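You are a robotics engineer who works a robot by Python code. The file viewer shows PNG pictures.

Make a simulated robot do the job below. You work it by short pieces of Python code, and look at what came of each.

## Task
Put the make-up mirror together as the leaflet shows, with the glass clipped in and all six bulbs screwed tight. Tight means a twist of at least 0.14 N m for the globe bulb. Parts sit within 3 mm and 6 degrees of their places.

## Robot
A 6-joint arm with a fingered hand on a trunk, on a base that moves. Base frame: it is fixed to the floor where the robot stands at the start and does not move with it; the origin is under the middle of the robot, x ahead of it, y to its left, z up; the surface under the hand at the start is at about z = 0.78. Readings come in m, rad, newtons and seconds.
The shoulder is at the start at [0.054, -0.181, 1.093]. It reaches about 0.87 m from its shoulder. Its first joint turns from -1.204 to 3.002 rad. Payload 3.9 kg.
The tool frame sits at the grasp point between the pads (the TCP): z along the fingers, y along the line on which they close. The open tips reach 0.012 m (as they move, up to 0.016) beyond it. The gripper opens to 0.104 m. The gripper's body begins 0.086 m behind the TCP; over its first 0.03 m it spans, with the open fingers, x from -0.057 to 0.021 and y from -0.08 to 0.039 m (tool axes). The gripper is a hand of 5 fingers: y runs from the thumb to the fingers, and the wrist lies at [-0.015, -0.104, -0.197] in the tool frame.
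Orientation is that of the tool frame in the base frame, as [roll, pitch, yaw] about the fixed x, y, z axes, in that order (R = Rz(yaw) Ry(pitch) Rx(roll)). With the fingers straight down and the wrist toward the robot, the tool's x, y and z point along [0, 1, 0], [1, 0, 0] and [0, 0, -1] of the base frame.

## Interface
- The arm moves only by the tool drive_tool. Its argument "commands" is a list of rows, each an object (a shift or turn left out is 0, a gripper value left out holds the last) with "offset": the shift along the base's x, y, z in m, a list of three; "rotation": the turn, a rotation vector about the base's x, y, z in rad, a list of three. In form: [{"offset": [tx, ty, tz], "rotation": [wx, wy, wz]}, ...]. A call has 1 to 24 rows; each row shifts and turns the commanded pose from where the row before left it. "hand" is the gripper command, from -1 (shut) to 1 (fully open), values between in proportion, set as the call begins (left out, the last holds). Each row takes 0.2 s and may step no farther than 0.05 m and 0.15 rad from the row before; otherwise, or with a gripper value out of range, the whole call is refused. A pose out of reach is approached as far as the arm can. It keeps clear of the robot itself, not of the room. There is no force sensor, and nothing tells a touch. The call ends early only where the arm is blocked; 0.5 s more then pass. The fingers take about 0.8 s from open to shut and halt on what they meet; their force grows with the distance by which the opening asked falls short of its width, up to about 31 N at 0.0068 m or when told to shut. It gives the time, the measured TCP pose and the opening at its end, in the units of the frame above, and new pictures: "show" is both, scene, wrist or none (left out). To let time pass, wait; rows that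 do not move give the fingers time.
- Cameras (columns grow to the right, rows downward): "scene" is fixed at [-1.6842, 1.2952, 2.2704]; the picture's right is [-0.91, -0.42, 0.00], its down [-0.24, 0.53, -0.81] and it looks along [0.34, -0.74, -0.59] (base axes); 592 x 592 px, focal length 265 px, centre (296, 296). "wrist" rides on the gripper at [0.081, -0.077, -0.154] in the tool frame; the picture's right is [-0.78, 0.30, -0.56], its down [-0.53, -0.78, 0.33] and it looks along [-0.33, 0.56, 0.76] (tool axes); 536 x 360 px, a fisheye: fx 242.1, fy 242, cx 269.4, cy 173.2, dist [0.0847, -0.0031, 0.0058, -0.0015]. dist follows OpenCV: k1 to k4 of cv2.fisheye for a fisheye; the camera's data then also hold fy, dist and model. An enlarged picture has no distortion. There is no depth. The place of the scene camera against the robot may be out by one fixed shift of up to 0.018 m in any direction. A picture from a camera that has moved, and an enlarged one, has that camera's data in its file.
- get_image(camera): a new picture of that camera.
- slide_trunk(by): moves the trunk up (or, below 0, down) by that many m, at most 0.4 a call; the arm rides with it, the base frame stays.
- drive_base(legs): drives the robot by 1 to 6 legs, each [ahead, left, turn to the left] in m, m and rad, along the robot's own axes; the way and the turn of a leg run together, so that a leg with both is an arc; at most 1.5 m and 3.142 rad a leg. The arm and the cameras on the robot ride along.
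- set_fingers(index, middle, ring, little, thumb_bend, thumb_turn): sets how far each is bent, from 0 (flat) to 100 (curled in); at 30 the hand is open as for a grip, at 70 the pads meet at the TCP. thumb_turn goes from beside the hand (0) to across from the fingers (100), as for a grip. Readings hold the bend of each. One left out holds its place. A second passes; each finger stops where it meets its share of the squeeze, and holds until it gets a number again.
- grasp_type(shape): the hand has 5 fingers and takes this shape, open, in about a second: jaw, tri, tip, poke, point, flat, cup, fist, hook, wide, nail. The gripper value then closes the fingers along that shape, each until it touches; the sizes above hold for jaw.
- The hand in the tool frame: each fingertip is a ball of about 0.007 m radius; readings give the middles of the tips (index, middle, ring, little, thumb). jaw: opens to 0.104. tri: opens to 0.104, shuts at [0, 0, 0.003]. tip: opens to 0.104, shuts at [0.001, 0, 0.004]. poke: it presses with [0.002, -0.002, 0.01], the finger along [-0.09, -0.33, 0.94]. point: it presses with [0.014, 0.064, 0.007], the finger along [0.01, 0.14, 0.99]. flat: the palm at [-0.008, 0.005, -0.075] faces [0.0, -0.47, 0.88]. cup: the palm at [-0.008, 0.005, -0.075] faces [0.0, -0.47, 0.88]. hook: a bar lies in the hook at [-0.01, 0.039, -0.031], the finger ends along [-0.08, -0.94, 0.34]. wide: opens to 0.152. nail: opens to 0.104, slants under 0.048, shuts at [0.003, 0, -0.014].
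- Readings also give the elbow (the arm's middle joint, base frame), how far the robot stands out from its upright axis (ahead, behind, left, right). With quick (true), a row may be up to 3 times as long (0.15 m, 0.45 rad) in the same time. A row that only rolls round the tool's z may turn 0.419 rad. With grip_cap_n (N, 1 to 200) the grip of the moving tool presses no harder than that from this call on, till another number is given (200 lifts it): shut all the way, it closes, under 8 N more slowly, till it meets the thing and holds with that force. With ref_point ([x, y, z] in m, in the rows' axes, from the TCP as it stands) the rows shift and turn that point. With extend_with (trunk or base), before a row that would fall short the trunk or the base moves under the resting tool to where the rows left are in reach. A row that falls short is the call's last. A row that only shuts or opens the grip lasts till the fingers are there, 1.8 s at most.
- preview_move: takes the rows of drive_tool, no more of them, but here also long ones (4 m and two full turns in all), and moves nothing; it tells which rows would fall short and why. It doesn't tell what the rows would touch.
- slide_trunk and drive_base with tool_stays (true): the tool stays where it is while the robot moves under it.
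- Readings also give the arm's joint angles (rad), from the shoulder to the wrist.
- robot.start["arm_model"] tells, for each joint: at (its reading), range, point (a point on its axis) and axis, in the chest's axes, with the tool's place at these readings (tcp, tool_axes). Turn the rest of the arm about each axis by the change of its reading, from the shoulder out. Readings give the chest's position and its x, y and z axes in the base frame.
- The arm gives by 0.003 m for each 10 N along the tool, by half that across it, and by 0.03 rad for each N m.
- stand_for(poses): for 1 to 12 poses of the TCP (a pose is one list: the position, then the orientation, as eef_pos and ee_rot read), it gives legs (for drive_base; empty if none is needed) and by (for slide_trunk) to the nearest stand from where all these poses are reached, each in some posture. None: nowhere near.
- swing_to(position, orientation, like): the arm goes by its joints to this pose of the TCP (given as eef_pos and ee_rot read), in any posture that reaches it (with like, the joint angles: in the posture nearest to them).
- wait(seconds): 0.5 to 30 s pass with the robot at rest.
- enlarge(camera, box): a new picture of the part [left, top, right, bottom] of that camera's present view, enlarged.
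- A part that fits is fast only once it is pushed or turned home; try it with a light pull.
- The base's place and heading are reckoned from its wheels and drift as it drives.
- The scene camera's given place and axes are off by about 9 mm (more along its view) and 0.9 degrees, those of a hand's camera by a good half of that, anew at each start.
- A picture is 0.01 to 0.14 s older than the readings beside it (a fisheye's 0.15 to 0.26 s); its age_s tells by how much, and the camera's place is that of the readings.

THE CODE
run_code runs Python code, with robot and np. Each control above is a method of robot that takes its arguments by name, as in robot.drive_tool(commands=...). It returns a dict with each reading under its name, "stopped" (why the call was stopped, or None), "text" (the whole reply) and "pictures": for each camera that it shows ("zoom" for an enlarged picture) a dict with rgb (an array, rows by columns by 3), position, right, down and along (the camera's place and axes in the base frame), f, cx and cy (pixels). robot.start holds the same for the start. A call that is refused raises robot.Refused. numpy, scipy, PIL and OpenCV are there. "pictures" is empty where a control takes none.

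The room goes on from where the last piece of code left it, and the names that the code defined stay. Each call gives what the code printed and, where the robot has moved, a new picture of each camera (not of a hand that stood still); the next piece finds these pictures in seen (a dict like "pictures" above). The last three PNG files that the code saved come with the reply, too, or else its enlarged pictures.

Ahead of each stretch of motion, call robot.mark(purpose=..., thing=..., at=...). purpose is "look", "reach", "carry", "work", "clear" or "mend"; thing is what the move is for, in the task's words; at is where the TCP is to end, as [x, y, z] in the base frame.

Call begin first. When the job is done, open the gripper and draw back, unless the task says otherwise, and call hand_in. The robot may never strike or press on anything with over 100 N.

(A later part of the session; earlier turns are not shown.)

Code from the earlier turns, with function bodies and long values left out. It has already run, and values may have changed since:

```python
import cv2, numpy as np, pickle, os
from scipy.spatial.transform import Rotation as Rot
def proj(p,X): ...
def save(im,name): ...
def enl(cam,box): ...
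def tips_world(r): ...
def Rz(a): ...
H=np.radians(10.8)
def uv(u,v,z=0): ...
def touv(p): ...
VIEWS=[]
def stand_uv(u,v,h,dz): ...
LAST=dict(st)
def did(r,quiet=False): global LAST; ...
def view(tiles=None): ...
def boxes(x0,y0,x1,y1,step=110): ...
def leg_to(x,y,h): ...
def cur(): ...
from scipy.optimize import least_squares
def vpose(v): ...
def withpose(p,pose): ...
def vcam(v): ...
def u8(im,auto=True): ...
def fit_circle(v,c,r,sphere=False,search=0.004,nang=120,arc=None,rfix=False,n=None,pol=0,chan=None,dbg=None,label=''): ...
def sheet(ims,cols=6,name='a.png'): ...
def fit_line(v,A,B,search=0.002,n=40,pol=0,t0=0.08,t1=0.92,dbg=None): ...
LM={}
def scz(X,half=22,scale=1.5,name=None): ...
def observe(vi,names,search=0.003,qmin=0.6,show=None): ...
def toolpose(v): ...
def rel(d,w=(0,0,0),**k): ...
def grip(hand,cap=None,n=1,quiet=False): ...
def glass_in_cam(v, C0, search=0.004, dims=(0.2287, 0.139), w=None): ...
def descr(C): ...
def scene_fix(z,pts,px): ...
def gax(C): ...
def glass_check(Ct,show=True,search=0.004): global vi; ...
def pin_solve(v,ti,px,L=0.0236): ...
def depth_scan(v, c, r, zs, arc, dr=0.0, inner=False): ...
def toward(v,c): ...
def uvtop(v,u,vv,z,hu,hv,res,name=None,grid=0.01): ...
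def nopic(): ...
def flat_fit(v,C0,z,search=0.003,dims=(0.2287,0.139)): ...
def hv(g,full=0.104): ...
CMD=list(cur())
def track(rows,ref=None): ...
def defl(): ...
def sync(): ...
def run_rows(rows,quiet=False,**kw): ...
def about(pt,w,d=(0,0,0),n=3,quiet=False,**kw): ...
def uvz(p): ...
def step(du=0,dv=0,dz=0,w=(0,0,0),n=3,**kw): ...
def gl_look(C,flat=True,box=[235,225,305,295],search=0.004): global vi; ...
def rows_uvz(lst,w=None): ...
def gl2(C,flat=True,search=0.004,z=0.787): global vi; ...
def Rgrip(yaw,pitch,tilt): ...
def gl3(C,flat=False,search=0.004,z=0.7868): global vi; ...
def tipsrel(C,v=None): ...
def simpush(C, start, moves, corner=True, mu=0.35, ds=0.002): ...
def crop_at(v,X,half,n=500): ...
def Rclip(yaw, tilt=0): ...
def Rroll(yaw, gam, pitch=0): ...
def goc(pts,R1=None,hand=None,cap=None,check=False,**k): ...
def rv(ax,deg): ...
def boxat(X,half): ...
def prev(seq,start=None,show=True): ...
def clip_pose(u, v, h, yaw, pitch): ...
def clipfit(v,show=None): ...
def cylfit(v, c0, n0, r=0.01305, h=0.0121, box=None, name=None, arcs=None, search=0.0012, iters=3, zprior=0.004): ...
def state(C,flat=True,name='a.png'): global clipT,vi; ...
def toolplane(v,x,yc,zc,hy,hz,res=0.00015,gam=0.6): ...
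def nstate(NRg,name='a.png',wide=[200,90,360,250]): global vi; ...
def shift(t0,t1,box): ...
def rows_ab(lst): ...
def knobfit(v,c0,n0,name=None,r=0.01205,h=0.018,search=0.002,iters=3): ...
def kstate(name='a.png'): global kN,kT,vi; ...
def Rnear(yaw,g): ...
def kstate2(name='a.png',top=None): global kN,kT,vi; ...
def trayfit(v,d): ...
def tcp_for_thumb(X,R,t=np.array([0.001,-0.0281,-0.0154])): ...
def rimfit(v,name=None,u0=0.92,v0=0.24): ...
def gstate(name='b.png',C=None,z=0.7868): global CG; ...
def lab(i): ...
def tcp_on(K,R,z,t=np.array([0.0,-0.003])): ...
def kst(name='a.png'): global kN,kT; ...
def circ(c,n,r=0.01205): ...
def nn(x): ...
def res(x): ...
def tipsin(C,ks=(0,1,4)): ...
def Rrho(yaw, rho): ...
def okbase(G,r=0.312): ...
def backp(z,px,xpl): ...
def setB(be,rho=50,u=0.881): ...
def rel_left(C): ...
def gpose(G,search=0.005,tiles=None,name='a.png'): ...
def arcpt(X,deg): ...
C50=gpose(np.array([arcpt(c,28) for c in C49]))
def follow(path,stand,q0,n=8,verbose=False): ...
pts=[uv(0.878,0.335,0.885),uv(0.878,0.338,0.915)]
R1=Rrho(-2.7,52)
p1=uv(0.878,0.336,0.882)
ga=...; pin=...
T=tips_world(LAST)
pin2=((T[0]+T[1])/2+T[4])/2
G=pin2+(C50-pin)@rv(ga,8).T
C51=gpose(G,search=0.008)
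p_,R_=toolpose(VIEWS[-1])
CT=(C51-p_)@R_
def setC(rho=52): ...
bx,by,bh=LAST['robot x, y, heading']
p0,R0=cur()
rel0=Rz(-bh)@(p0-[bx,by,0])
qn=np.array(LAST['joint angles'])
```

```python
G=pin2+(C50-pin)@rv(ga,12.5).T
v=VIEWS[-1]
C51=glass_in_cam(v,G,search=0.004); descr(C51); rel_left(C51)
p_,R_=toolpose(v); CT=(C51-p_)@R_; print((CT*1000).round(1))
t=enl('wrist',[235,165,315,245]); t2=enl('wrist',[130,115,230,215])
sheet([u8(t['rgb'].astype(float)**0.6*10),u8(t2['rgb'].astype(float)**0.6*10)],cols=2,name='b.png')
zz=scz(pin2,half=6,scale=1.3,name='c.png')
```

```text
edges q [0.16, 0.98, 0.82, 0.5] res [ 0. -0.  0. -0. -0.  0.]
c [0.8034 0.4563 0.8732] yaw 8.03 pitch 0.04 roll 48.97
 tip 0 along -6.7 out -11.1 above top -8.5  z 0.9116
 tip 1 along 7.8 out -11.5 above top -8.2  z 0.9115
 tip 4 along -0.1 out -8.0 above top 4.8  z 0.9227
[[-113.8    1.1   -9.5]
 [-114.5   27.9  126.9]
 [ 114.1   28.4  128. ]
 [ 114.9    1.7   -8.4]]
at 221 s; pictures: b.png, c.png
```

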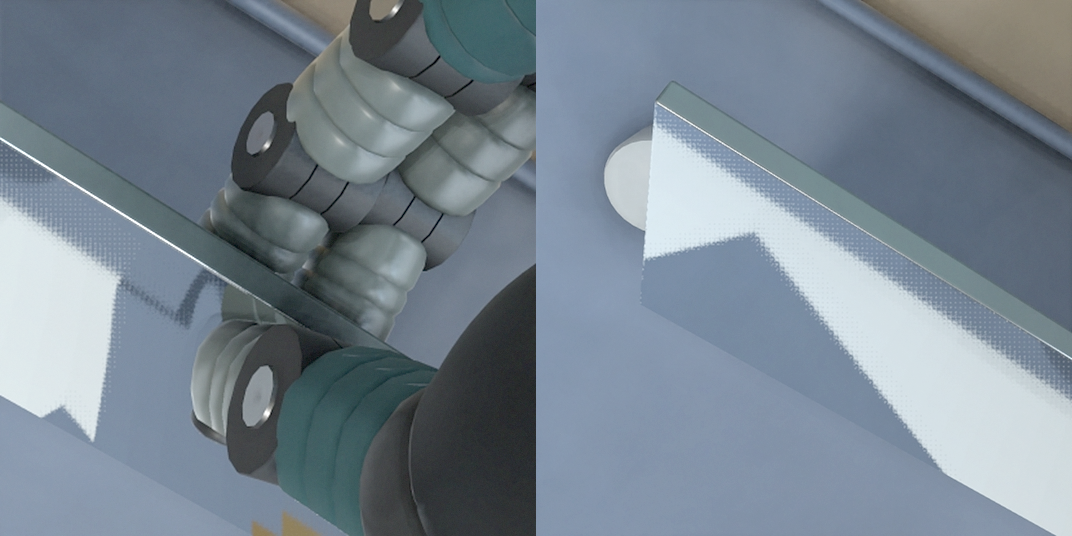

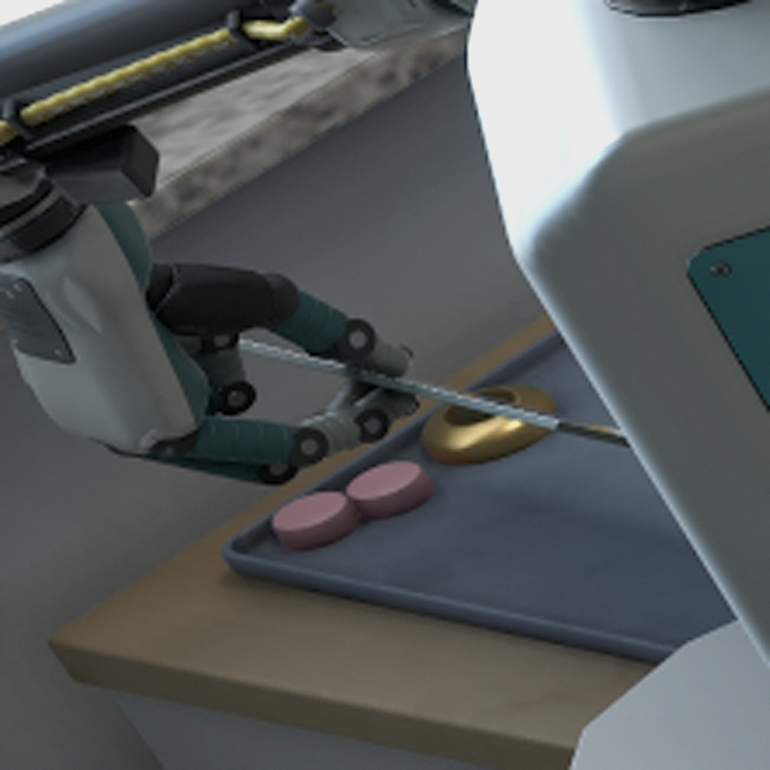

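```python
robot.mark(purpose='carry',thing='glass',at=[float(x) for x in uv(0.731,-0.232,0.83)])
did(robot.slide_trunk(by=0.06)); sync()
def ghang(search=0.004,name='a.png'):
    global CT
    v=view([[200,150,310,260],[100,110,230,240],[130,170,270,300]])
    p_,R_=toolpose(v); C=glass_in_cam(v,p_+CT@R_.T,search=search); descr(C); rel_left(C); CT=(C-p_)@R_; print((CT*1000).round(1).tolist(),LAST['finger_gap'])
    print(np.array([uvz(c) for c in C]).round(4))
    im=cv2.resize(u8(v['cam']['rgb'].astype(float)**0.65*7),None,fx=2,fy=2,interpolation=cv2.INTER_CUBIC); c=vcam(v)
    for i in range(4):
        L=C[i]+np.linspace(0,1,20)[:,None]*(C[(i+1)%4]-C[i]); cv2.polylines(im,[np.round(proj(c,L)*2*16).astype(np.int32)],False,(255,0,0),1,cv2.LINE_AA,4)
    save(im,name); return C
C52=ghang()
```

```text
t 222.2 stop None pos [0.798, 0.4952, 0.9822] rot [-2.235, -0.003, -3.004] gap 0.0077 q [-0.112, 1.244, 0.0, 1.353, 1.087, -1.578, -0.771] base [0.0862, 0.5888, 1.134] elbow [0.5439, 0.4047, 1.2411]
edges q [0.22, 1.0, 0.96, 0.54] res [-0.3  0.3 -0.1  0.1  0.3 -0.3]
c [0.8019 0.4538 0.9228] yaw 8.51 pitch 0.74 roll 48.73
 tip 0 along -3.6 out -2.1 above top -3.3  z 0.9713
 tip 1 along 10.9 out -2.6 above top -3.1  z 0.9712
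 tip 4 along 3.1 out 0.9 above top 10.0  z 0.9824
[[-112.2, 5.1, -2.8], [-115.0, 30.8, 133.8], [113.6, 32.4, 138.1], [116.4, 6.7, 1.5]] 0.0077
[[0.9881 0.3368 0.9765]
 [0.9858 0.2451 0.8721]
 [0.7573 0.2543 0.8691]
 [0.7596 0.3459 0.9736]]
at 222 s; pictures: scene, wrist, a.png
```

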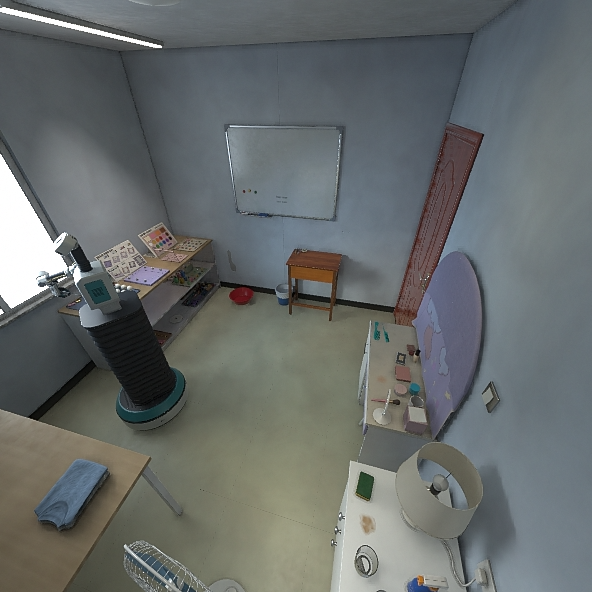

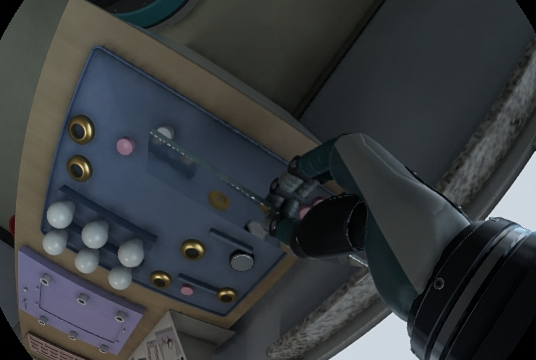

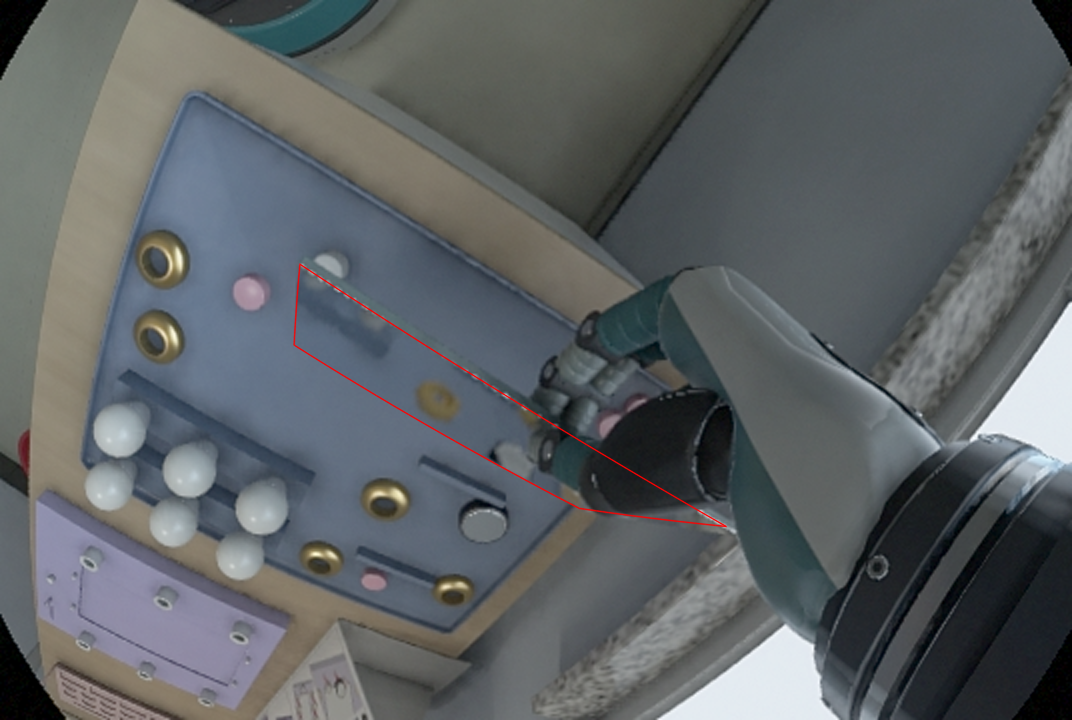

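```python
CT=np.array([[-113.8,1.1,-9.5],[-114.5,27.9,126.9],[114.1,28.4,128.0],[114.9,1.7,-8.4]])/1000
SC=stand_uv(0.07,-0.095,57,0.25)
r=did(robot.drive_base(legs=[leg_to(*SC[:3])])); sync(); STAND=4
print(uvz(CMD[0]),touv(np.array(LAST['robot x, y, heading'][:2]+[0])),np.degrees(LAST['robot x, y, heading'][2]-H),LAST['finger_gap'])
v=view(boxes(60,20,400,340,125))
p_,R_=toolpose(v); C=p_+CT@R_.T
im=cv2.resize(u8(v['cam']['rgb'].astype(float)**0.65*7),None,fx=2,fy=2,interpolation=cv2.INTER_CUBIC); c=vcam(v)
for i in range(4):
    L=C[i]+np.linspace(0,1,20)[:,None]*(C[(i+1)%4]-C[i]); cv2.polylines(im,[np.round(proj(c,L)*2*16).astype(np.int32)],False,(255,0,0),1,cv2.LINE_AA,4)
save(im,'a.png')
save(u8(uvtop(v,0.72,-0.28,0.8034,0.19,0.18,0.0005,grid=0.02).astype(float)*1.3),'b.png')
```

```text
t 227.4 stop None pos [0.7958, -0.1575, 0.9807] rot [-2.233, -0.002, -2.966] gap 0.0077 q [-0.11, 1.246, 0.0, 1.353, 1.086, -1.581, -0.771] base [0.0811, -0.0918, 1.166] elbow [0.542, -0.2557, 1.2406]
[ 0.7522 -0.3038  0.9807] [ 0.0625 -0.1054] 56.00687891225398 0.0077
at 227 s; pictures: scene, wrist, a.png, b.png
```

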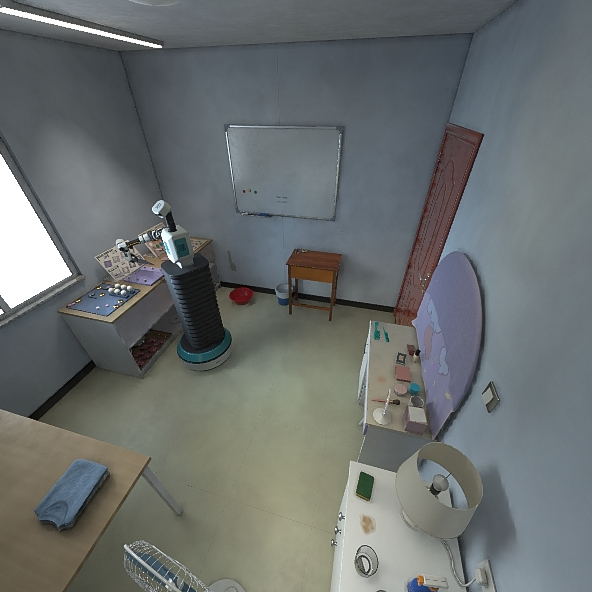

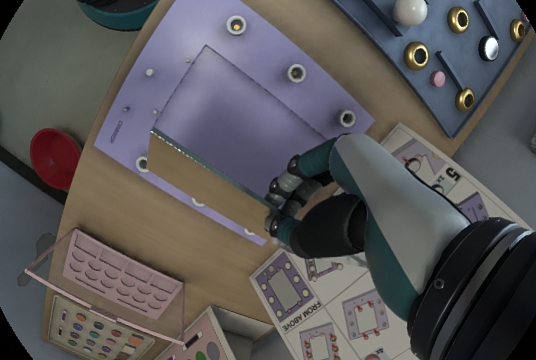

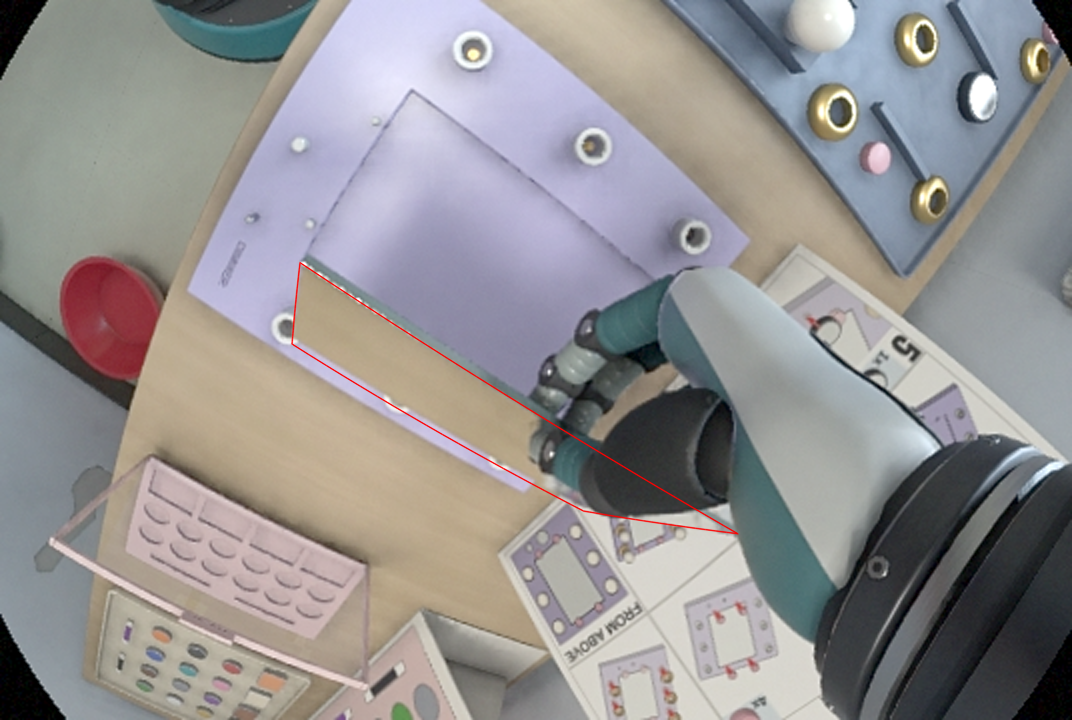

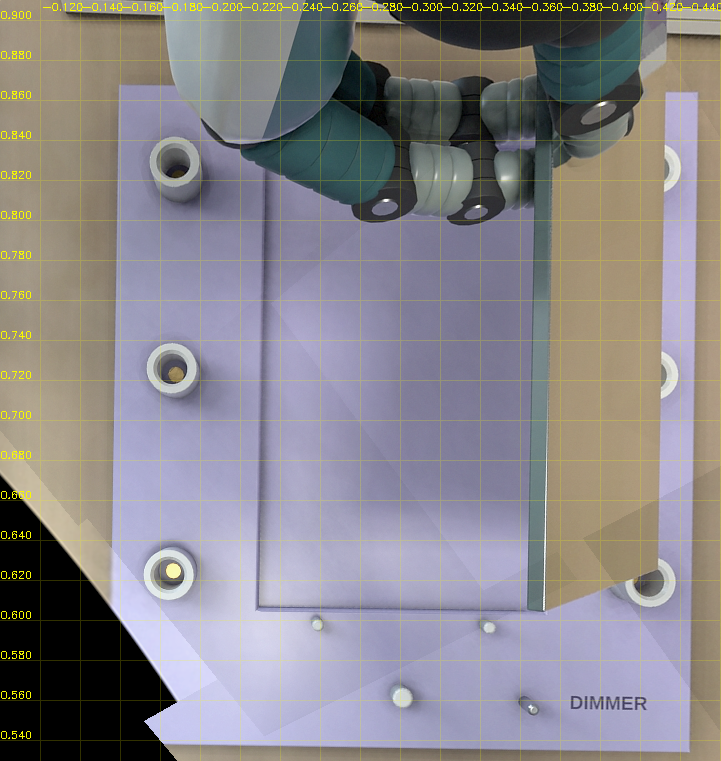

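```python
FK=[k for k in LM if k[0] in 'eokps' and k!='silver']
F0={k:np.array(LM[k]) for k in FK}; FC=uv(0.731,-0.289,0.8034)
FX=np.array([*uv(-0.009,0.009,0),0,0,np.radians(-0.8)])  # shift xyz, rotvec
def FT(X,x=None):
    x=FX if x is None else x
    return FC+x[:3]+(np.array(X)-FC)@Rot.from_rotvec(x[3:]).as_matrix().T
def FP(k): return FT(F0[k])
FLINES=[('oFL','oNL'),('oNL','oNR'),('oNR','oFR'),('oFR','oFL'),('eFL','eNL'),('eNL','eNR'),('eNR','eFR'),('eFR','eFL')]
FCIRC={k:0.0119 for k in FK if k[0]=='s'}
def floc(v,search=0.003,skip=(),circ=None,lines=None,tilt=0.004,quiet=False,qmin=0.45):
    global FX
    P,Rc=vpose(v); circ=FCIRC if circ is None else circ; lines=FLINES if lines is None else lines
    for sr in(search,0.001):
        ob=[]
        for k,r_ in circ.items():
            if k in skip: continue
            f=fit_circle(v,FP(k),r_,search=sr,rfix=True)
            if f and f['q']>qmin: ob.append(('c',k,Rc@f['ray']))
        for a,b in lines:
            if a+b in skip: continue
            l=fit_line(v,FP(a),FP(b),search=sr,n=50)
            if l and l['q']>qmin: ob.append(('l',(a,b),Rc@l['n']))
        def res(x):
            o=[]
            for t,k,d in ob:
                if t=='c': o+=list(np.cross(FT(F0[k],x)-P,d)/0.0002)
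                else: o+=[(FT(F0[j],x)-P)@d/0.0003 for j in k]
            return np.r_[o,(x[:2]-FX[:2])/0.02,x[2]/0.002,x[3:5]/tilt,(x[5]-FX[5])/0.05]
        s=least_squares(res,FX,x_scale=[.001]*3+[.005]*3,loss='soft_l1'); FX=s.x
    if not quiet: print('frame',[k if t=='c' else ''.join(k) for t,k,d in ob],'rms %.2f'%np.sqrt(np.mean(s.fun[:-6]**2)),'shift uvz mm',(np.r_[touv(FX[:3]),FX[2]]*1000).round(1),'rot deg',np.degrees(np.r_[touv(FX[3:]),FX[5]]).round(2))
    return FX
floc(v,search=0.004,skip=('eNReFR','eFReFL','oFRoFL'))
print({k:uvz(FP(k)).round(4).tolist() for k in('eFL','eFR','eNR','eNL')})
G=p_+CT@R_.T; print(np.array([uvz(c) for c in G]).round(4)); descr(G)
```

```text
frame ['oNLoNR', 'eNLeNR'] rms 0.68 shift uvz mm [-9.4  9.8  2.9] rot deg [-0.04  0.1  -0.72]
{'eFL': [0.8377, -0.2104, 0.806], 'eFR': [0.8356, -0.3516, 0.8061], 'eNR': [0.6049, -0.3487, 0.8065], 'eNL': [0.6073, -0.2068, 0.8064]}
[[ 0.8651 -0.2969  0.9868]
 [ 0.8646 -0.3884  0.8821]
 [ 0.636  -0.3862  0.8814]
 [ 0.6364 -0.2947  0.9861]]
c [ 0.8012 -0.1949  0.9341] yaw 10.25 pitch 0.18 roll 48.86
at 227 s; pictures: none, as the robot has not moved
```

```python
FX=np.array([*uv(-0.009,0.009,0),0,0,np.radians(-0.8)])
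dbg=[]
for k in ['sLf','sLm','sLn']:
    for r_ in(0.0119,0.0085):
        f=fit_circle(v,FP(k),r_,search=0.004,dbg=dbg,label=k); print(k,r_,f and (uvz(f['c']).round(4),round(f['r'],4),round(f['q'],2)),uvz(FP(k)).round(4))
for k,r_ in(('pnl',0.0025),('pnr',0.0025),('k1',0.0045)):
    f=fit_circle(v,FP(k),r_,search=0.003,dbg=dbg,label=k); print(k,f and (uvz(f['c']).round(4),round(f['r'],4),round(f['q'],2)),uvz(FP(k)).round(4))
for a,b in FLINES:
    l=fit_line(v,FP(a),FP(b),search=0.004,n=50); print(a,b,l and (uvz(l['A']).round(4),uvz(l['B']).round(4),l['q']))
sheet(dbg,cols=5,name='a.png')
```

```text
sLf 0.0119 (array([ 0.8215, -0.1724,  0.8211]), np.float64(0.0109), np.float64(0.24)) [ 0.8222 -0.1685  0.8211]
sLf 0.0085 (array([ 0.821 , -0.1715,  0.8211]), np.float64(0.0092), np.float64(0.31)) [ 0.8222 -0.1685  0.8211]
sLm 0.0119 (array([ 0.7238, -0.171 ,  0.8211]), np.float64(0.0109), np.float64(0.23)) [ 0.7245 -0.167   0.8211]
sLm 0.0085 (array([ 0.7243, -0.1685,  0.8211]), np.float64(0.0077), np.float64(0.29)) [ 0.7245 -0.167   0.8211]
sLn 0.0119 (array([ 0.6251, -0.162 ,  0.8211]), np.float64(0.0127), np.float64(0.17)) [ 0.6269 -0.1654  0.8211]
sLn 0.0085 (array([ 0.6262, -0.1685,  0.8211]), np.float64(0.0094), np.float64(0.23)) [ 0.6269 -0.1654  0.8211]
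pnl (array([ 0.6026, -0.2379,  0.8107]), np.float64(0.0032), np.float64(0.25)) [ 0.6007 -0.2367  0.8107]
pnr (array([ 0.6022, -0.3208,  0.8107]), np.float64(0.0035), np.float64(0.33)) [ 0.5994 -0.3205  0.8107]
k1 (array([ 0.5666, -0.2786,  0.8111]), np.float64(0.0038), np.float64(0.27)) [ 0.5651 -0.2779  0.8111]
oFL oNL (array([ 0.8695, -0.1423,  0.8034]), array([ 0.5406, -0.1359,  0.8034]), np.float64(0.28))
oNL oNR (array([ 0.5388, -0.133 ,  0.8034]), array([ 0.5344, -0.4224,  0.8034]), np.float64(0.9))
oNR oFR (array([ 0.536 , -0.4267,  0.8034]), array([ 0.8648, -0.4317,  0.8034]), np.float64(0.1))
oFR oFL (array([ 0.8687, -0.4275,  0.8034]), array([ 0.8675, -0.1382,  0.8034]), np.float64(0.34))
eFL eNL (array([ 0.8383, -0.2101,  0.8034]), array([ 0.6079, -0.2055,  0.8034]), np.float64(0.3))
eNL eNR (array([ 0.6068, -0.2074,  0.8034]), array([ 0.6047, -0.3493,  0.8034]), np.float64(0.92))
eNR eFR (array([ 0.6051, -0.3524,  0.8034]), array([ 0.836 , -0.3511,  0.8034]), np.float64(0.24))
eFR eFL (array([ 0.8398, -0.3526,  0.8034]), array([ 0.8383, -0.2113,  0.8034]), np.float64(0.46))
at 227 s; pictures: a.png
```

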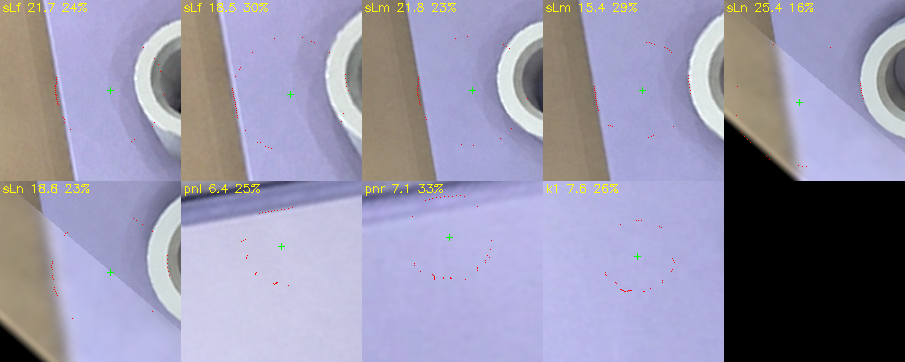

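```python
FX=np.array([*uv(-0.009,-0.011,0),0,0,np.radians(-0.8)])
floc(v,search=0.004,skip=('eNReFR','eFReFL','oFRoFL'))
print({k:uvz(FP(k)).round(4).tolist() for k in('eFL','eFR','eNR','eNL')})
dbg=[]
for k in ['sLf','sLm','sLn']:
    f=fit_circle(v,FP(k),0.0119,search=0.002,dbg=dbg,label=k); print(k,f and (uvz(f['c']).round(4),round(f['r'],4),round(f['q'],2)),uvz(FP(k)).round(4))
for k,r_ in(('pnl',0.0025),('pnr',0.0025),('k1',0.0045)):
    f=fit_circle(v,FP(k),r_,search=0.002,dbg=dbg,label=k); print(k,f and (uvz(f['c']).round(4),round(f['r'],4),round(f['q'],2)),uvz(FP(k)).round(4))
sheet(dbg,cols=6,name='a.png')
```

```text
frame ['sLf', 'sLm', 'sLn', 'sRn', 'oFLoNL', 'oNLoNR', 'oNRoFR', 'eFLeNL', 'eNLeNR'] rms 1.09 shift uvz mm [-10.6 -12.    0.7] rot deg [-0.1   0.06 -0.74]
{'eFL': [0.8366, -0.2322, 0.8039], 'eFR': [0.8344, -0.3734, 0.8041], 'eNR': [0.6036, -0.3704, 0.8044], 'eNL': [0.6062, -0.2286, 0.8041]}
sLf (array([ 0.8205, -0.1893,  0.8215]), np.float64(0.0118), np.float64(0.96)) [ 0.8205 -0.1894  0.8215]
sLm (array([ 0.7228, -0.1879,  0.8216]), np.float64(0.0118), np.float64(1.0)) [ 0.7228 -0.188   0.8216]
sLn (array([ 0.6251, -0.1865,  0.8217]), np.float64(0.0118), np.float64(0.95)) [ 0.6252 -0.1865  0.8217]
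pnl (array([ 0.5994, -0.2578,  0.8114]), np.float64(0.0025), np.float64(0.93)) [ 0.5991 -0.2578  0.8114]
pnr (array([ 0.5981, -0.3415,  0.8116]), np.float64(0.0027), np.float64(0.94)) [ 0.5979 -0.3417  0.8116]
k1 (array([ 0.564 , -0.2992,  0.8119]), np.float64(0.0047), np.float64(0.89)) [ 0.5635 -0.2991  0.8119]
at 227 s; pictures: a.png
```

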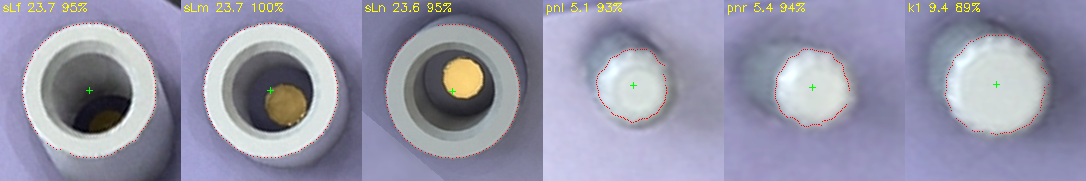

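```python
fa=FP('eFL')+FP('eFR')-FP('eNL')-FP('eNR'); fa[2]=0; fa/=np.linalg.norm(fa); fb=np.cross([0,0,1.],fa)
def lowline(C):
    _,a,b=gax(C); n=np.cross(a,b); return (C[1]+C[2])/2-n*0.004
G=p_+CT@R_.T
tgt=(FP('eFR')+FP('eNR'))/2+fb*0.010; tgt[2]=0.8095
_,ga,gb=gax(G); dyaw=np.arctan2(fa[1],fa[0])-np.arctan2(ga[1],ga[0])
R1=Rz(dyaw)@CMD[1]; p1=CMD[0]+tgt-lowline(G)
print(uvz(p1),np.degrees(dyaw))
goc([CMD[0]+(p1-CMD[0])*[0.8,0.8,0.55],p1],R1,vmax=0.02,check=True)
v=view([[100,100,200,200],[120,150,220,250],[200,170,310,280],[150,0,270,110],[250,0,370,110],[60,60,170,170],[320,20,420,130]])
floc(v,search=0.003,skip=('eFReFL','oFRoFL'))
p_,R_=toolpose(v); G=p_+CT@R_.T
def infr(X): 
    r_=np.array(X)-FP('eNR'); return np.stack([r_@fa,r_@fb,r_[...,2]],-1)*1000
print(infr(G).round(1))
def ovl(t,v,Cs,scale=1.5,cols=((255,0,0),(0,255,0),(0,255,255),(255,255,0))):
    z=withpose(t,vpose(v)); im=cv2.resize(u8(t['rgb'].astype(float)**0.65*7),None,fx=scale,fy=scale,interpolation=cv2.INTER_CUBIC)
    for C,col in zip(Cs,cols):
        for i in range(len(C)):
            L=C[i]+np.linspace(0,1,60)[:,None]*(C[(i+1)%len(C)]-C[i]); q=proj(z,L)*scale-0.5
            for x in q[::1]:
                if np.all(np.abs(x)<3000): cv2.circle(im,(int(x[0]*16),int(x[1]*16)),16,col,-1,cv2.LINE_AA,4)
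    return im
REC=np.array([FP(k) for k in('eFL','eFR','eNR','eNL')])
t=enl('wrist',[110,115,190,195]); save(ovl(t,v,[G,REC],1.6),'a.png')
```

```text
[ 0.7211 -0.2815  0.9111] -0.27478128794345974
6 every row is in reach
fingertips at the last pose, as now bent (base frame): [[0.751, -0.137, 0.902], [0.769, -0.134, 0.902], [0.776, -0.089, 0.956], [0.788, -0.083, 0.96], [0.76, -0.144, 0.914]]
t 229.0 stop None pos [0.7587, -0.1433, 0.913] rot [-2.233, -0.001, -2.964] gap 0.0077 q [-0.087, 1.042, 0.0, 1.367, 0.881, -1.576, -0.74] base [0.081, -0.0918, 1.166] elbow [0.5144, -0.2484, 1.1779]
  n 6
  defl uvz mm [-2.7 -1.5  1.9] rot [-0.     -0.001   0.0068]
frame ['sLm', 'sLn', 'sRf', 'sRm', 'sRn', 'oFLoNL', 'oNLoNR', 'oNRoFR', 'eFLeNL', 'eNLeNR', 'eNReFR'] rms 0.99 shift uvz mm [-10.1 -13.2  -0.8] rot deg [-0.11  0.03 -0.79]
[[227.9  98.6 114. ]
 [228.6   7.3   9.2]
 [  0.    6.5   8.2]
 [ -0.8  97.9 113. ]]
at 229 s; pictures: scene, wrist, a.png
```

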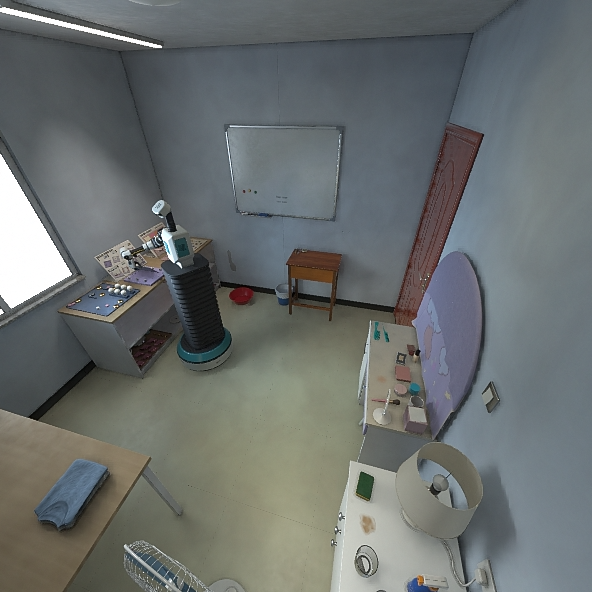

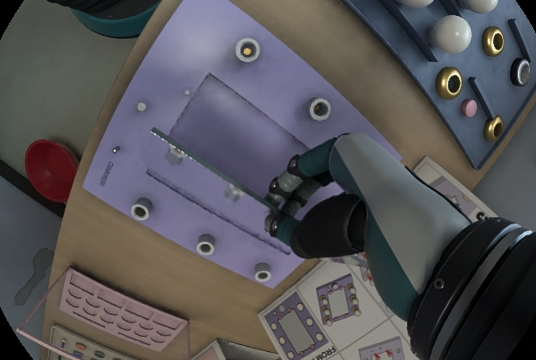

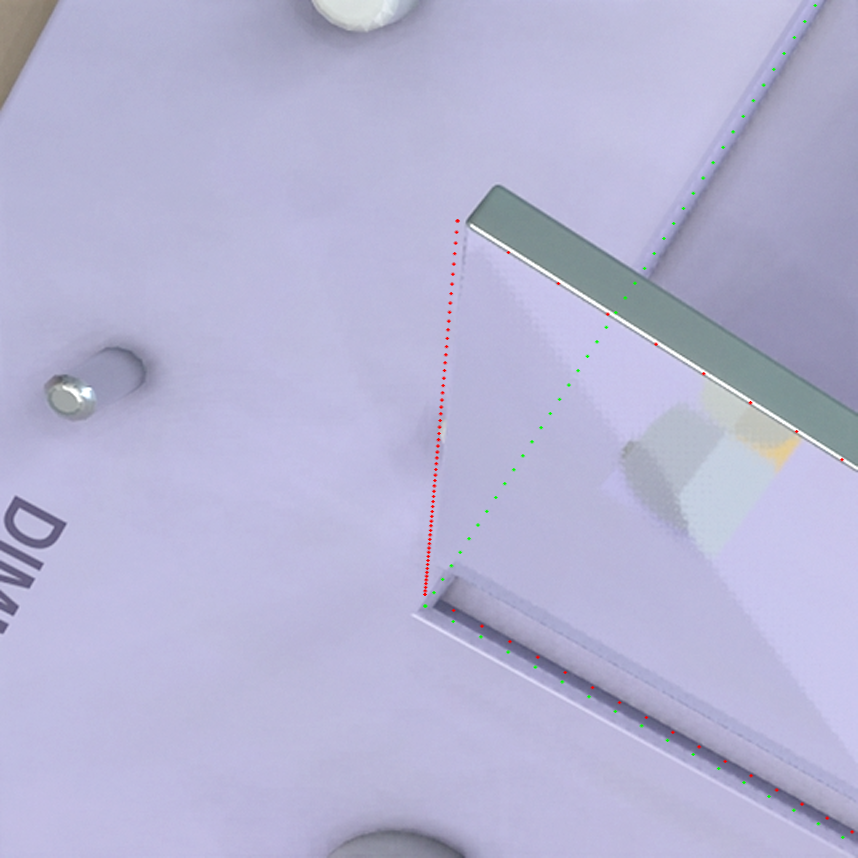

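```python
def gfit(v,G,search=0.003,st=0.001,sr=0.05,qmin=0.3):
    P,Rc=vpose(v); p_,R_=toolpose(v); c0=p_+R_@np.array([0,0.005,0.002]); x=np.zeros(6)
    def cor(x): return c0+x[:3]+(G-c0)@Rot.from_rotvec(x[3:]).as_matrix().T
    for s_ in(search,0.001):
        C=cor(x); Ls=[fit_line(v,C[i],C[(i+1)%4],search=s_,n=50) for i in range(4)]
        def res(x):
            K=cor(x); o=[]
            for i,l in enumerate(Ls):
                if l and l['q']>qmin: o+=[(K[j]-P)@(Rc@l['n'])/0.0002 for j in(i,(i+1)%4)]
            return np.r_[o,x[:3]/st,x[3:]/sr]
        s=least_squares(res,x,x_scale=0.001); x=s.x
    print('q',[l and round(float(l['q']),2) for l in Ls],'res',s.fun[:-6].round(1)); return cor(x)
v['tiles']+= [t,enl('wrist',[240,215,310,285])]
_,ga,gb=gax(G); c0=p_+R_@np.array([0,0.005,0.002])
G2=gfit(v,c0+(G-c0)@rv(ga,2).T+fa*0.0006); descr(G2); print(infr(G2).round(1),infr(lowline(G2)).round(1)); CT=(G2-p_)@R_
sheet([ovl(t,v,[G2,REC],1.3),ovl(v['tiles'][-1],v,[G2,REC],1.3)],cols=2,name='a.png')
```

```text
q [0.22, 0.98, 0.74, 0.54] res [-1.4  1.6 -0.3  0.3  1.6 -1.5]
c [ 0.765  -0.1787  0.8624] yaw 9.19 pitch -0.68 roll 51.42
[[228.8  96.  112.6]
 [226.3   9.4   3.9]
 [ -2.3  12.5   6.7]
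 [  0.1  99.2 115.3]] [112.   14.1   2.8]
at 229 s; pictures: a.png
```

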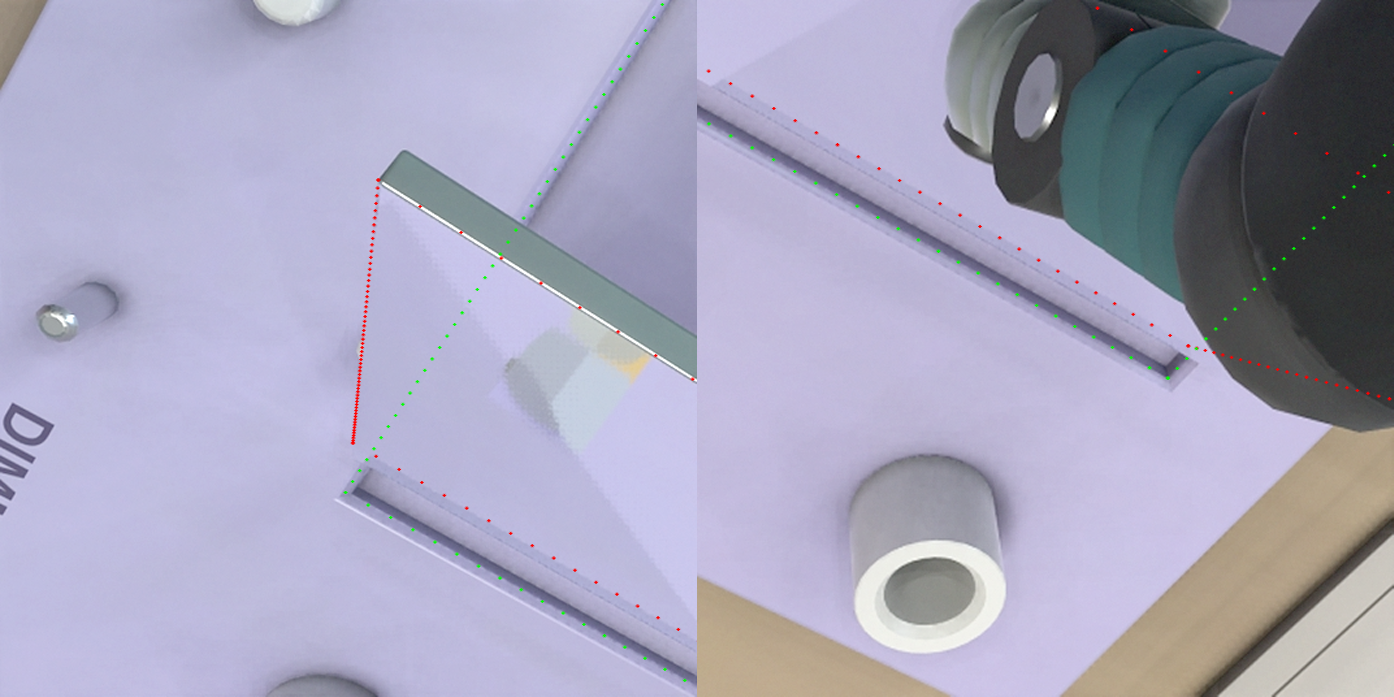

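```python
ll=lowline(G2); T=tips_world(LAST); pin=((T[0]+T[1])/2+T[4])/2
d0=fa*0.002-fb*0.008+np.array([0,0,-0.0075])
piv=ll+d0; piv[2]=FP('eNR')[2]-0.004
base_=CMD[0]+d0; pin1=pin+d0
def arc2(deg,bias): return base_+piv+rv(fa,-deg)@(pin1-piv)-pin1-fb*bias
pts=[CMD[0]+d0*[1,1,0.3],base_,arc2(6,0),arc2(12,0.001),arc2(18,0.002)]
robot.mark(purpose='carry',thing='glass (into the frame recess)',at=[float(x) for x in arc2(38,0.005)])
goc(pts,vmax=0.008,blend=0.004,check=True)
def glook(G,name='a.png',st=0.0015):
    global CT
    v=view([[100,100,200,200],[120,150,220,250],[200,170,310,280],[150,0,270,110],[250,0,370,110],[60,60,170,170],[130,200,260,330]])
    floc(v,search=0.003,skip=('eFReFL','oFRoFL'))
    p_,R_=toolpose(v); G=gfit(v,G(p_,R_) if callable(G) else G,st=st); descr(G); print(infr(G).round(1).tolist(),infr(lowline(G)).round(1)); CT=(G-p_)@R_
    REC=np.array([FP(k) for k in('eFL','eFR','eNR','eNL')]); ims=[]
    for k in('eNR','eFR'):
        q=proj(vcam(v),FP(k)); t=enl('wrist',[q[0]-25,q[1]-25,q[0]+25,q[1]+25]); ims.append(ovl(t,v,[G,REC],1.1))
    sheet(ims,cols=2,name=name); rel_left(G); return G
def rotG(deg): return lambda p_,R_: (lambda c0,G:c0+(G-c0)@rv(fa,deg).T)(p_+R_@np.array([0,0.005,0.002]),p_+CT@R_.T)
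G3=glook(rotG(-18.5))
```

```text
8 every row is in reach
fingertips at the last pose, as now bent (base frame): [[0.75, -0.12, 0.866], [0.768, -0.116, 0.866], [0.775, -0.072, 0.919], [0.786, -0.065, 0.924], [0.759, -0.126, 0.877]]
t 231.0 stop None pos [0.758, -0.1242, 0.8756] rot [-2.231, -0.001, -2.966] gap 0.0076 q [0.075, 0.871, 0.0, 1.203, 0.679, -1.585, -0.845] base [0.081, -0.0918, 1.166] elbow [0.4965, -0.2074, 1.1407]
  n 8
  defl uvz mm [-2.  -0.2  1.1] rot [-0.002  -0.001   0.0048]
frame ['sLm', 'sLn', 'oFLoNL', 'oNLoNR', 'oNRoFR', 'eNLeNR', 'eNReFR'] rms 1.02 shift uvz mm [-11.  -10.2  -0.1] rot deg [-0.39 -0.07 -0.76]
q [0.22, 0.98, 0.82, 0.68] res [-0.1  0.1 -0.1  0.   0.2 -0. ]
c [ 0.7661 -0.1691  0.8405] yaw 10.30 pitch 0.36 roll 32.28
[[230.5, 119.9, 74.8], [231.6, 2.4, 0.5], [3.0, 1.1, -0.9], [1.8, 118.7, 73.3]] [117.3   3.9  -3.6]
 tip 0 along -8.0 out -14.0 above top -6.9  z 0.8642
 tip 1 along 10.1 out -13.8 above top -8.4  z 0.8632
 tip 4 along 0.1 out -14.1 above top 5.3  z 0.8746
at 231 s; pictures: scene, wrist, a.png
```

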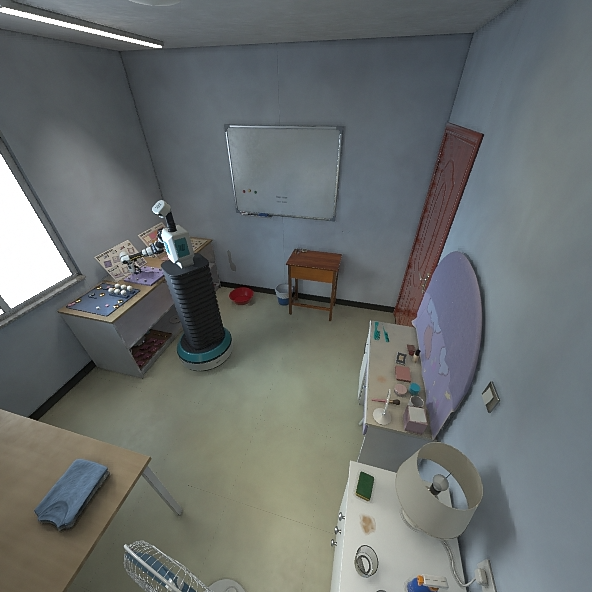

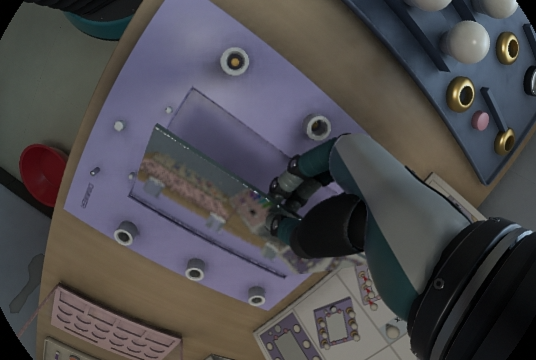

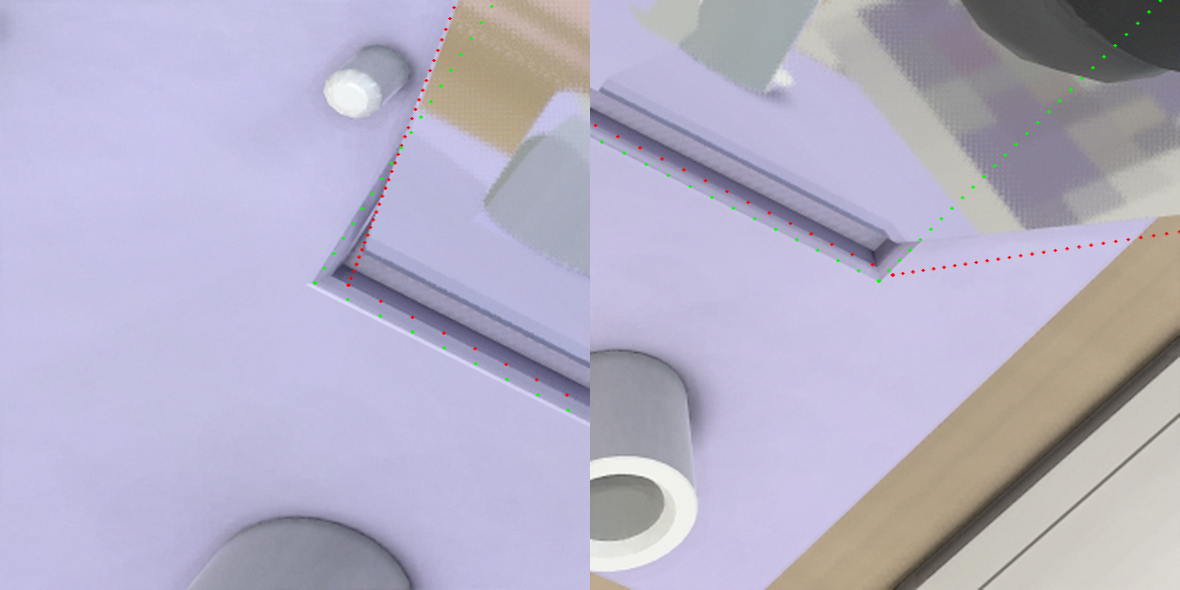

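```python
v=VIEWS[-1]; p_,R_=toolpose(v); c0=p_+R_@np.array([0,0.005,0.002])
G3b=gfit(v,c0+(G3-c0)@rv(fa,1.3).T+fb*0.002+[0,0,0.002],search=0.0012,st=0.002); descr(G3b); print(infr(G3b).round(1).tolist(),infr(lowline(G3b)).round(1)); rel_left(G3b)
th=np.degrees(np.arcsin(gax(G3b)[2][2])); gap=infr(G3b)[1:3,1].mean()/1000; print(th,gap)
piv=lowline(G3b); T=tips_world(LAST); pin1=((T[0]+T[1])/2+T[4])/2; tp=(pin1-cur()[0])@cur()[1]
offs=CMD[0]-cur()[0]
R1=rv(fa,9)@CMD[1]; print(np.r_[touv(R1[:,2]),R1[2,2]])
def pinarc(deg,bias): return piv+rv(fa,-deg)@(pin1-piv)-fb*bias
pts=[pinarc((th-14.5)*s,s*(gap-0.0003))-(rv(fa,9*s)@CMD[1])@tp+offs for s in(0.33,0.66,1)]
prev([(pts[-1],R1),(pts[-1]+[0,0,-0.012],rv(fa,36)@R1),(pts[-1]+fb*0.025+[0,0,-0.012],rv(fa,36)@R1)]); print([uvz(p).round(4) for p in pts])
```

```text
q [0.34, 1.0, 0.8, 0.72] res [-0.1  0.5 -0.1 -0.5  0.4 -0.3 -0.5  0.2]
c [ 0.7655 -0.1663  0.8412] yaw 10.00 pitch -0.26 roll 34.64
[[231.2, 120.6, 76.6], [230.8, 6.3, -2.5], [2.2, 6.2, -1.4], [2.5, 120.5, 77.6]] [116.5   8.5  -5.2]
 tip 0 along -8.4 out -17.2 above top -8.2  z 0.8642
 tip 1 along 9.7 out -16.9 above top -9.6  z 0.8632
 tip 4 along -0.5 out -16.7 above top 4.0  z 0.8746
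34.64417917532153 0.006213049364059332
[-0.0137 -0.6826 -0.7307]
every row is in reach
[array([ 0.7234, -0.2586,  0.8624]), array([ 0.7235, -0.2548,  0.8495]), array([ 0.7235, -0.2525,  0.8355])]
at 231 s; pictures: scene, wrist
```

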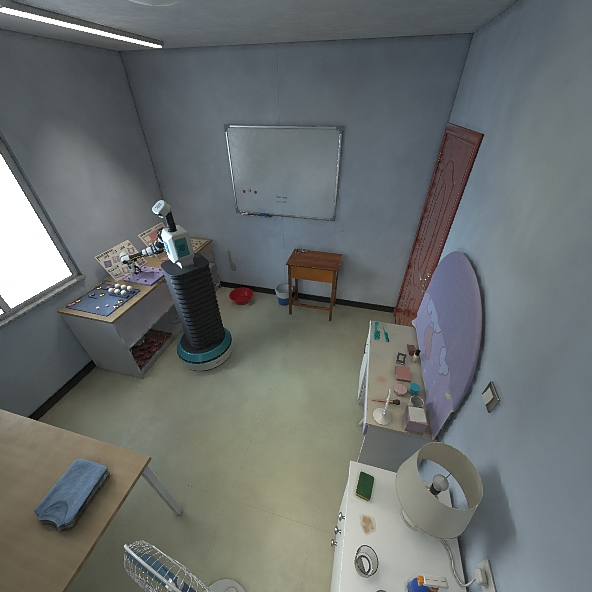

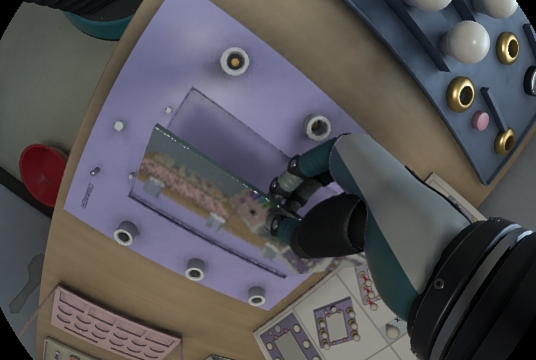

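```python
pts=[p-fa*0.0005 for p in pts]
goc(pts,R1,vmax=0.009,blend=0.005)
def corners_zoom(keys=('eNR','eFR','eNL'),name='a.png',half=25):
    v=VIEWS[-1]; ims=[]
    for k in keys:
        q=proj(vcam(v),FP(k)); t=enl('wrist',[q[0]-half,q[1]-half,q[0]+half,q[1]+half]); ims.append(u8(t['rgb'].astype(float)**0.8*3))
    sheet(ims,cols=len(ims),name=name)
G4=glook(rotG(-20),name='b.png')
corners_zoom()
zz=scz(cur()[0],half=9,scale=1.3,name='c.png')
```

```text
t 232.6 stop None pos [0.7552, -0.1133, 0.8392] rot [-2.381, -0.002, -2.972] gap 0.0076 q [0.059, 0.862, 0.0, 1.136, 0.796, -1.421, -0.89] base [0.081, -0.0917, 1.166] elbow [0.4938, -0.2095, 1.1391]
  n 6
  defl uvz mm [-2.4 -0.3  3.7] rot [-0.0091 -0.0003 -0.0015]
frame ['sLn', 'sRf', 'sRm', 'sRn', 'oFLoNL', 'oNLoNR', 'oNRoFR', 'eNReFR'] rms 0.48 shift uvz mm [ -9.8 -12.9   0.8] rot deg [ 0.03  0.08 -0.77]
q [0.18, 0.2, 0.74, 0.28] res [ 0. -0.]
c [ 0.7644 -0.1641  0.814 ] yaw 9.06 pitch 0.19 roll 20.75
[[230.0, 131.7, 34.7], [228.1, 1.7, -14.6], [-0.5, 5.4, -15.3], [1.3, 135.4, 33.9]] [113.8   5.  -18.7]
 tip 0 along -9.0 out -8.7 above top -8.9  z 0.8273
 tip 1 along 8.3 out -10.3 above top -9.2  z 0.8264
 tip 4 along -0.5 out -11.4 above top 3.8  z 0.8382
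at 233 s; pictures: scene, wrist, b.png, a.png, c.png
```

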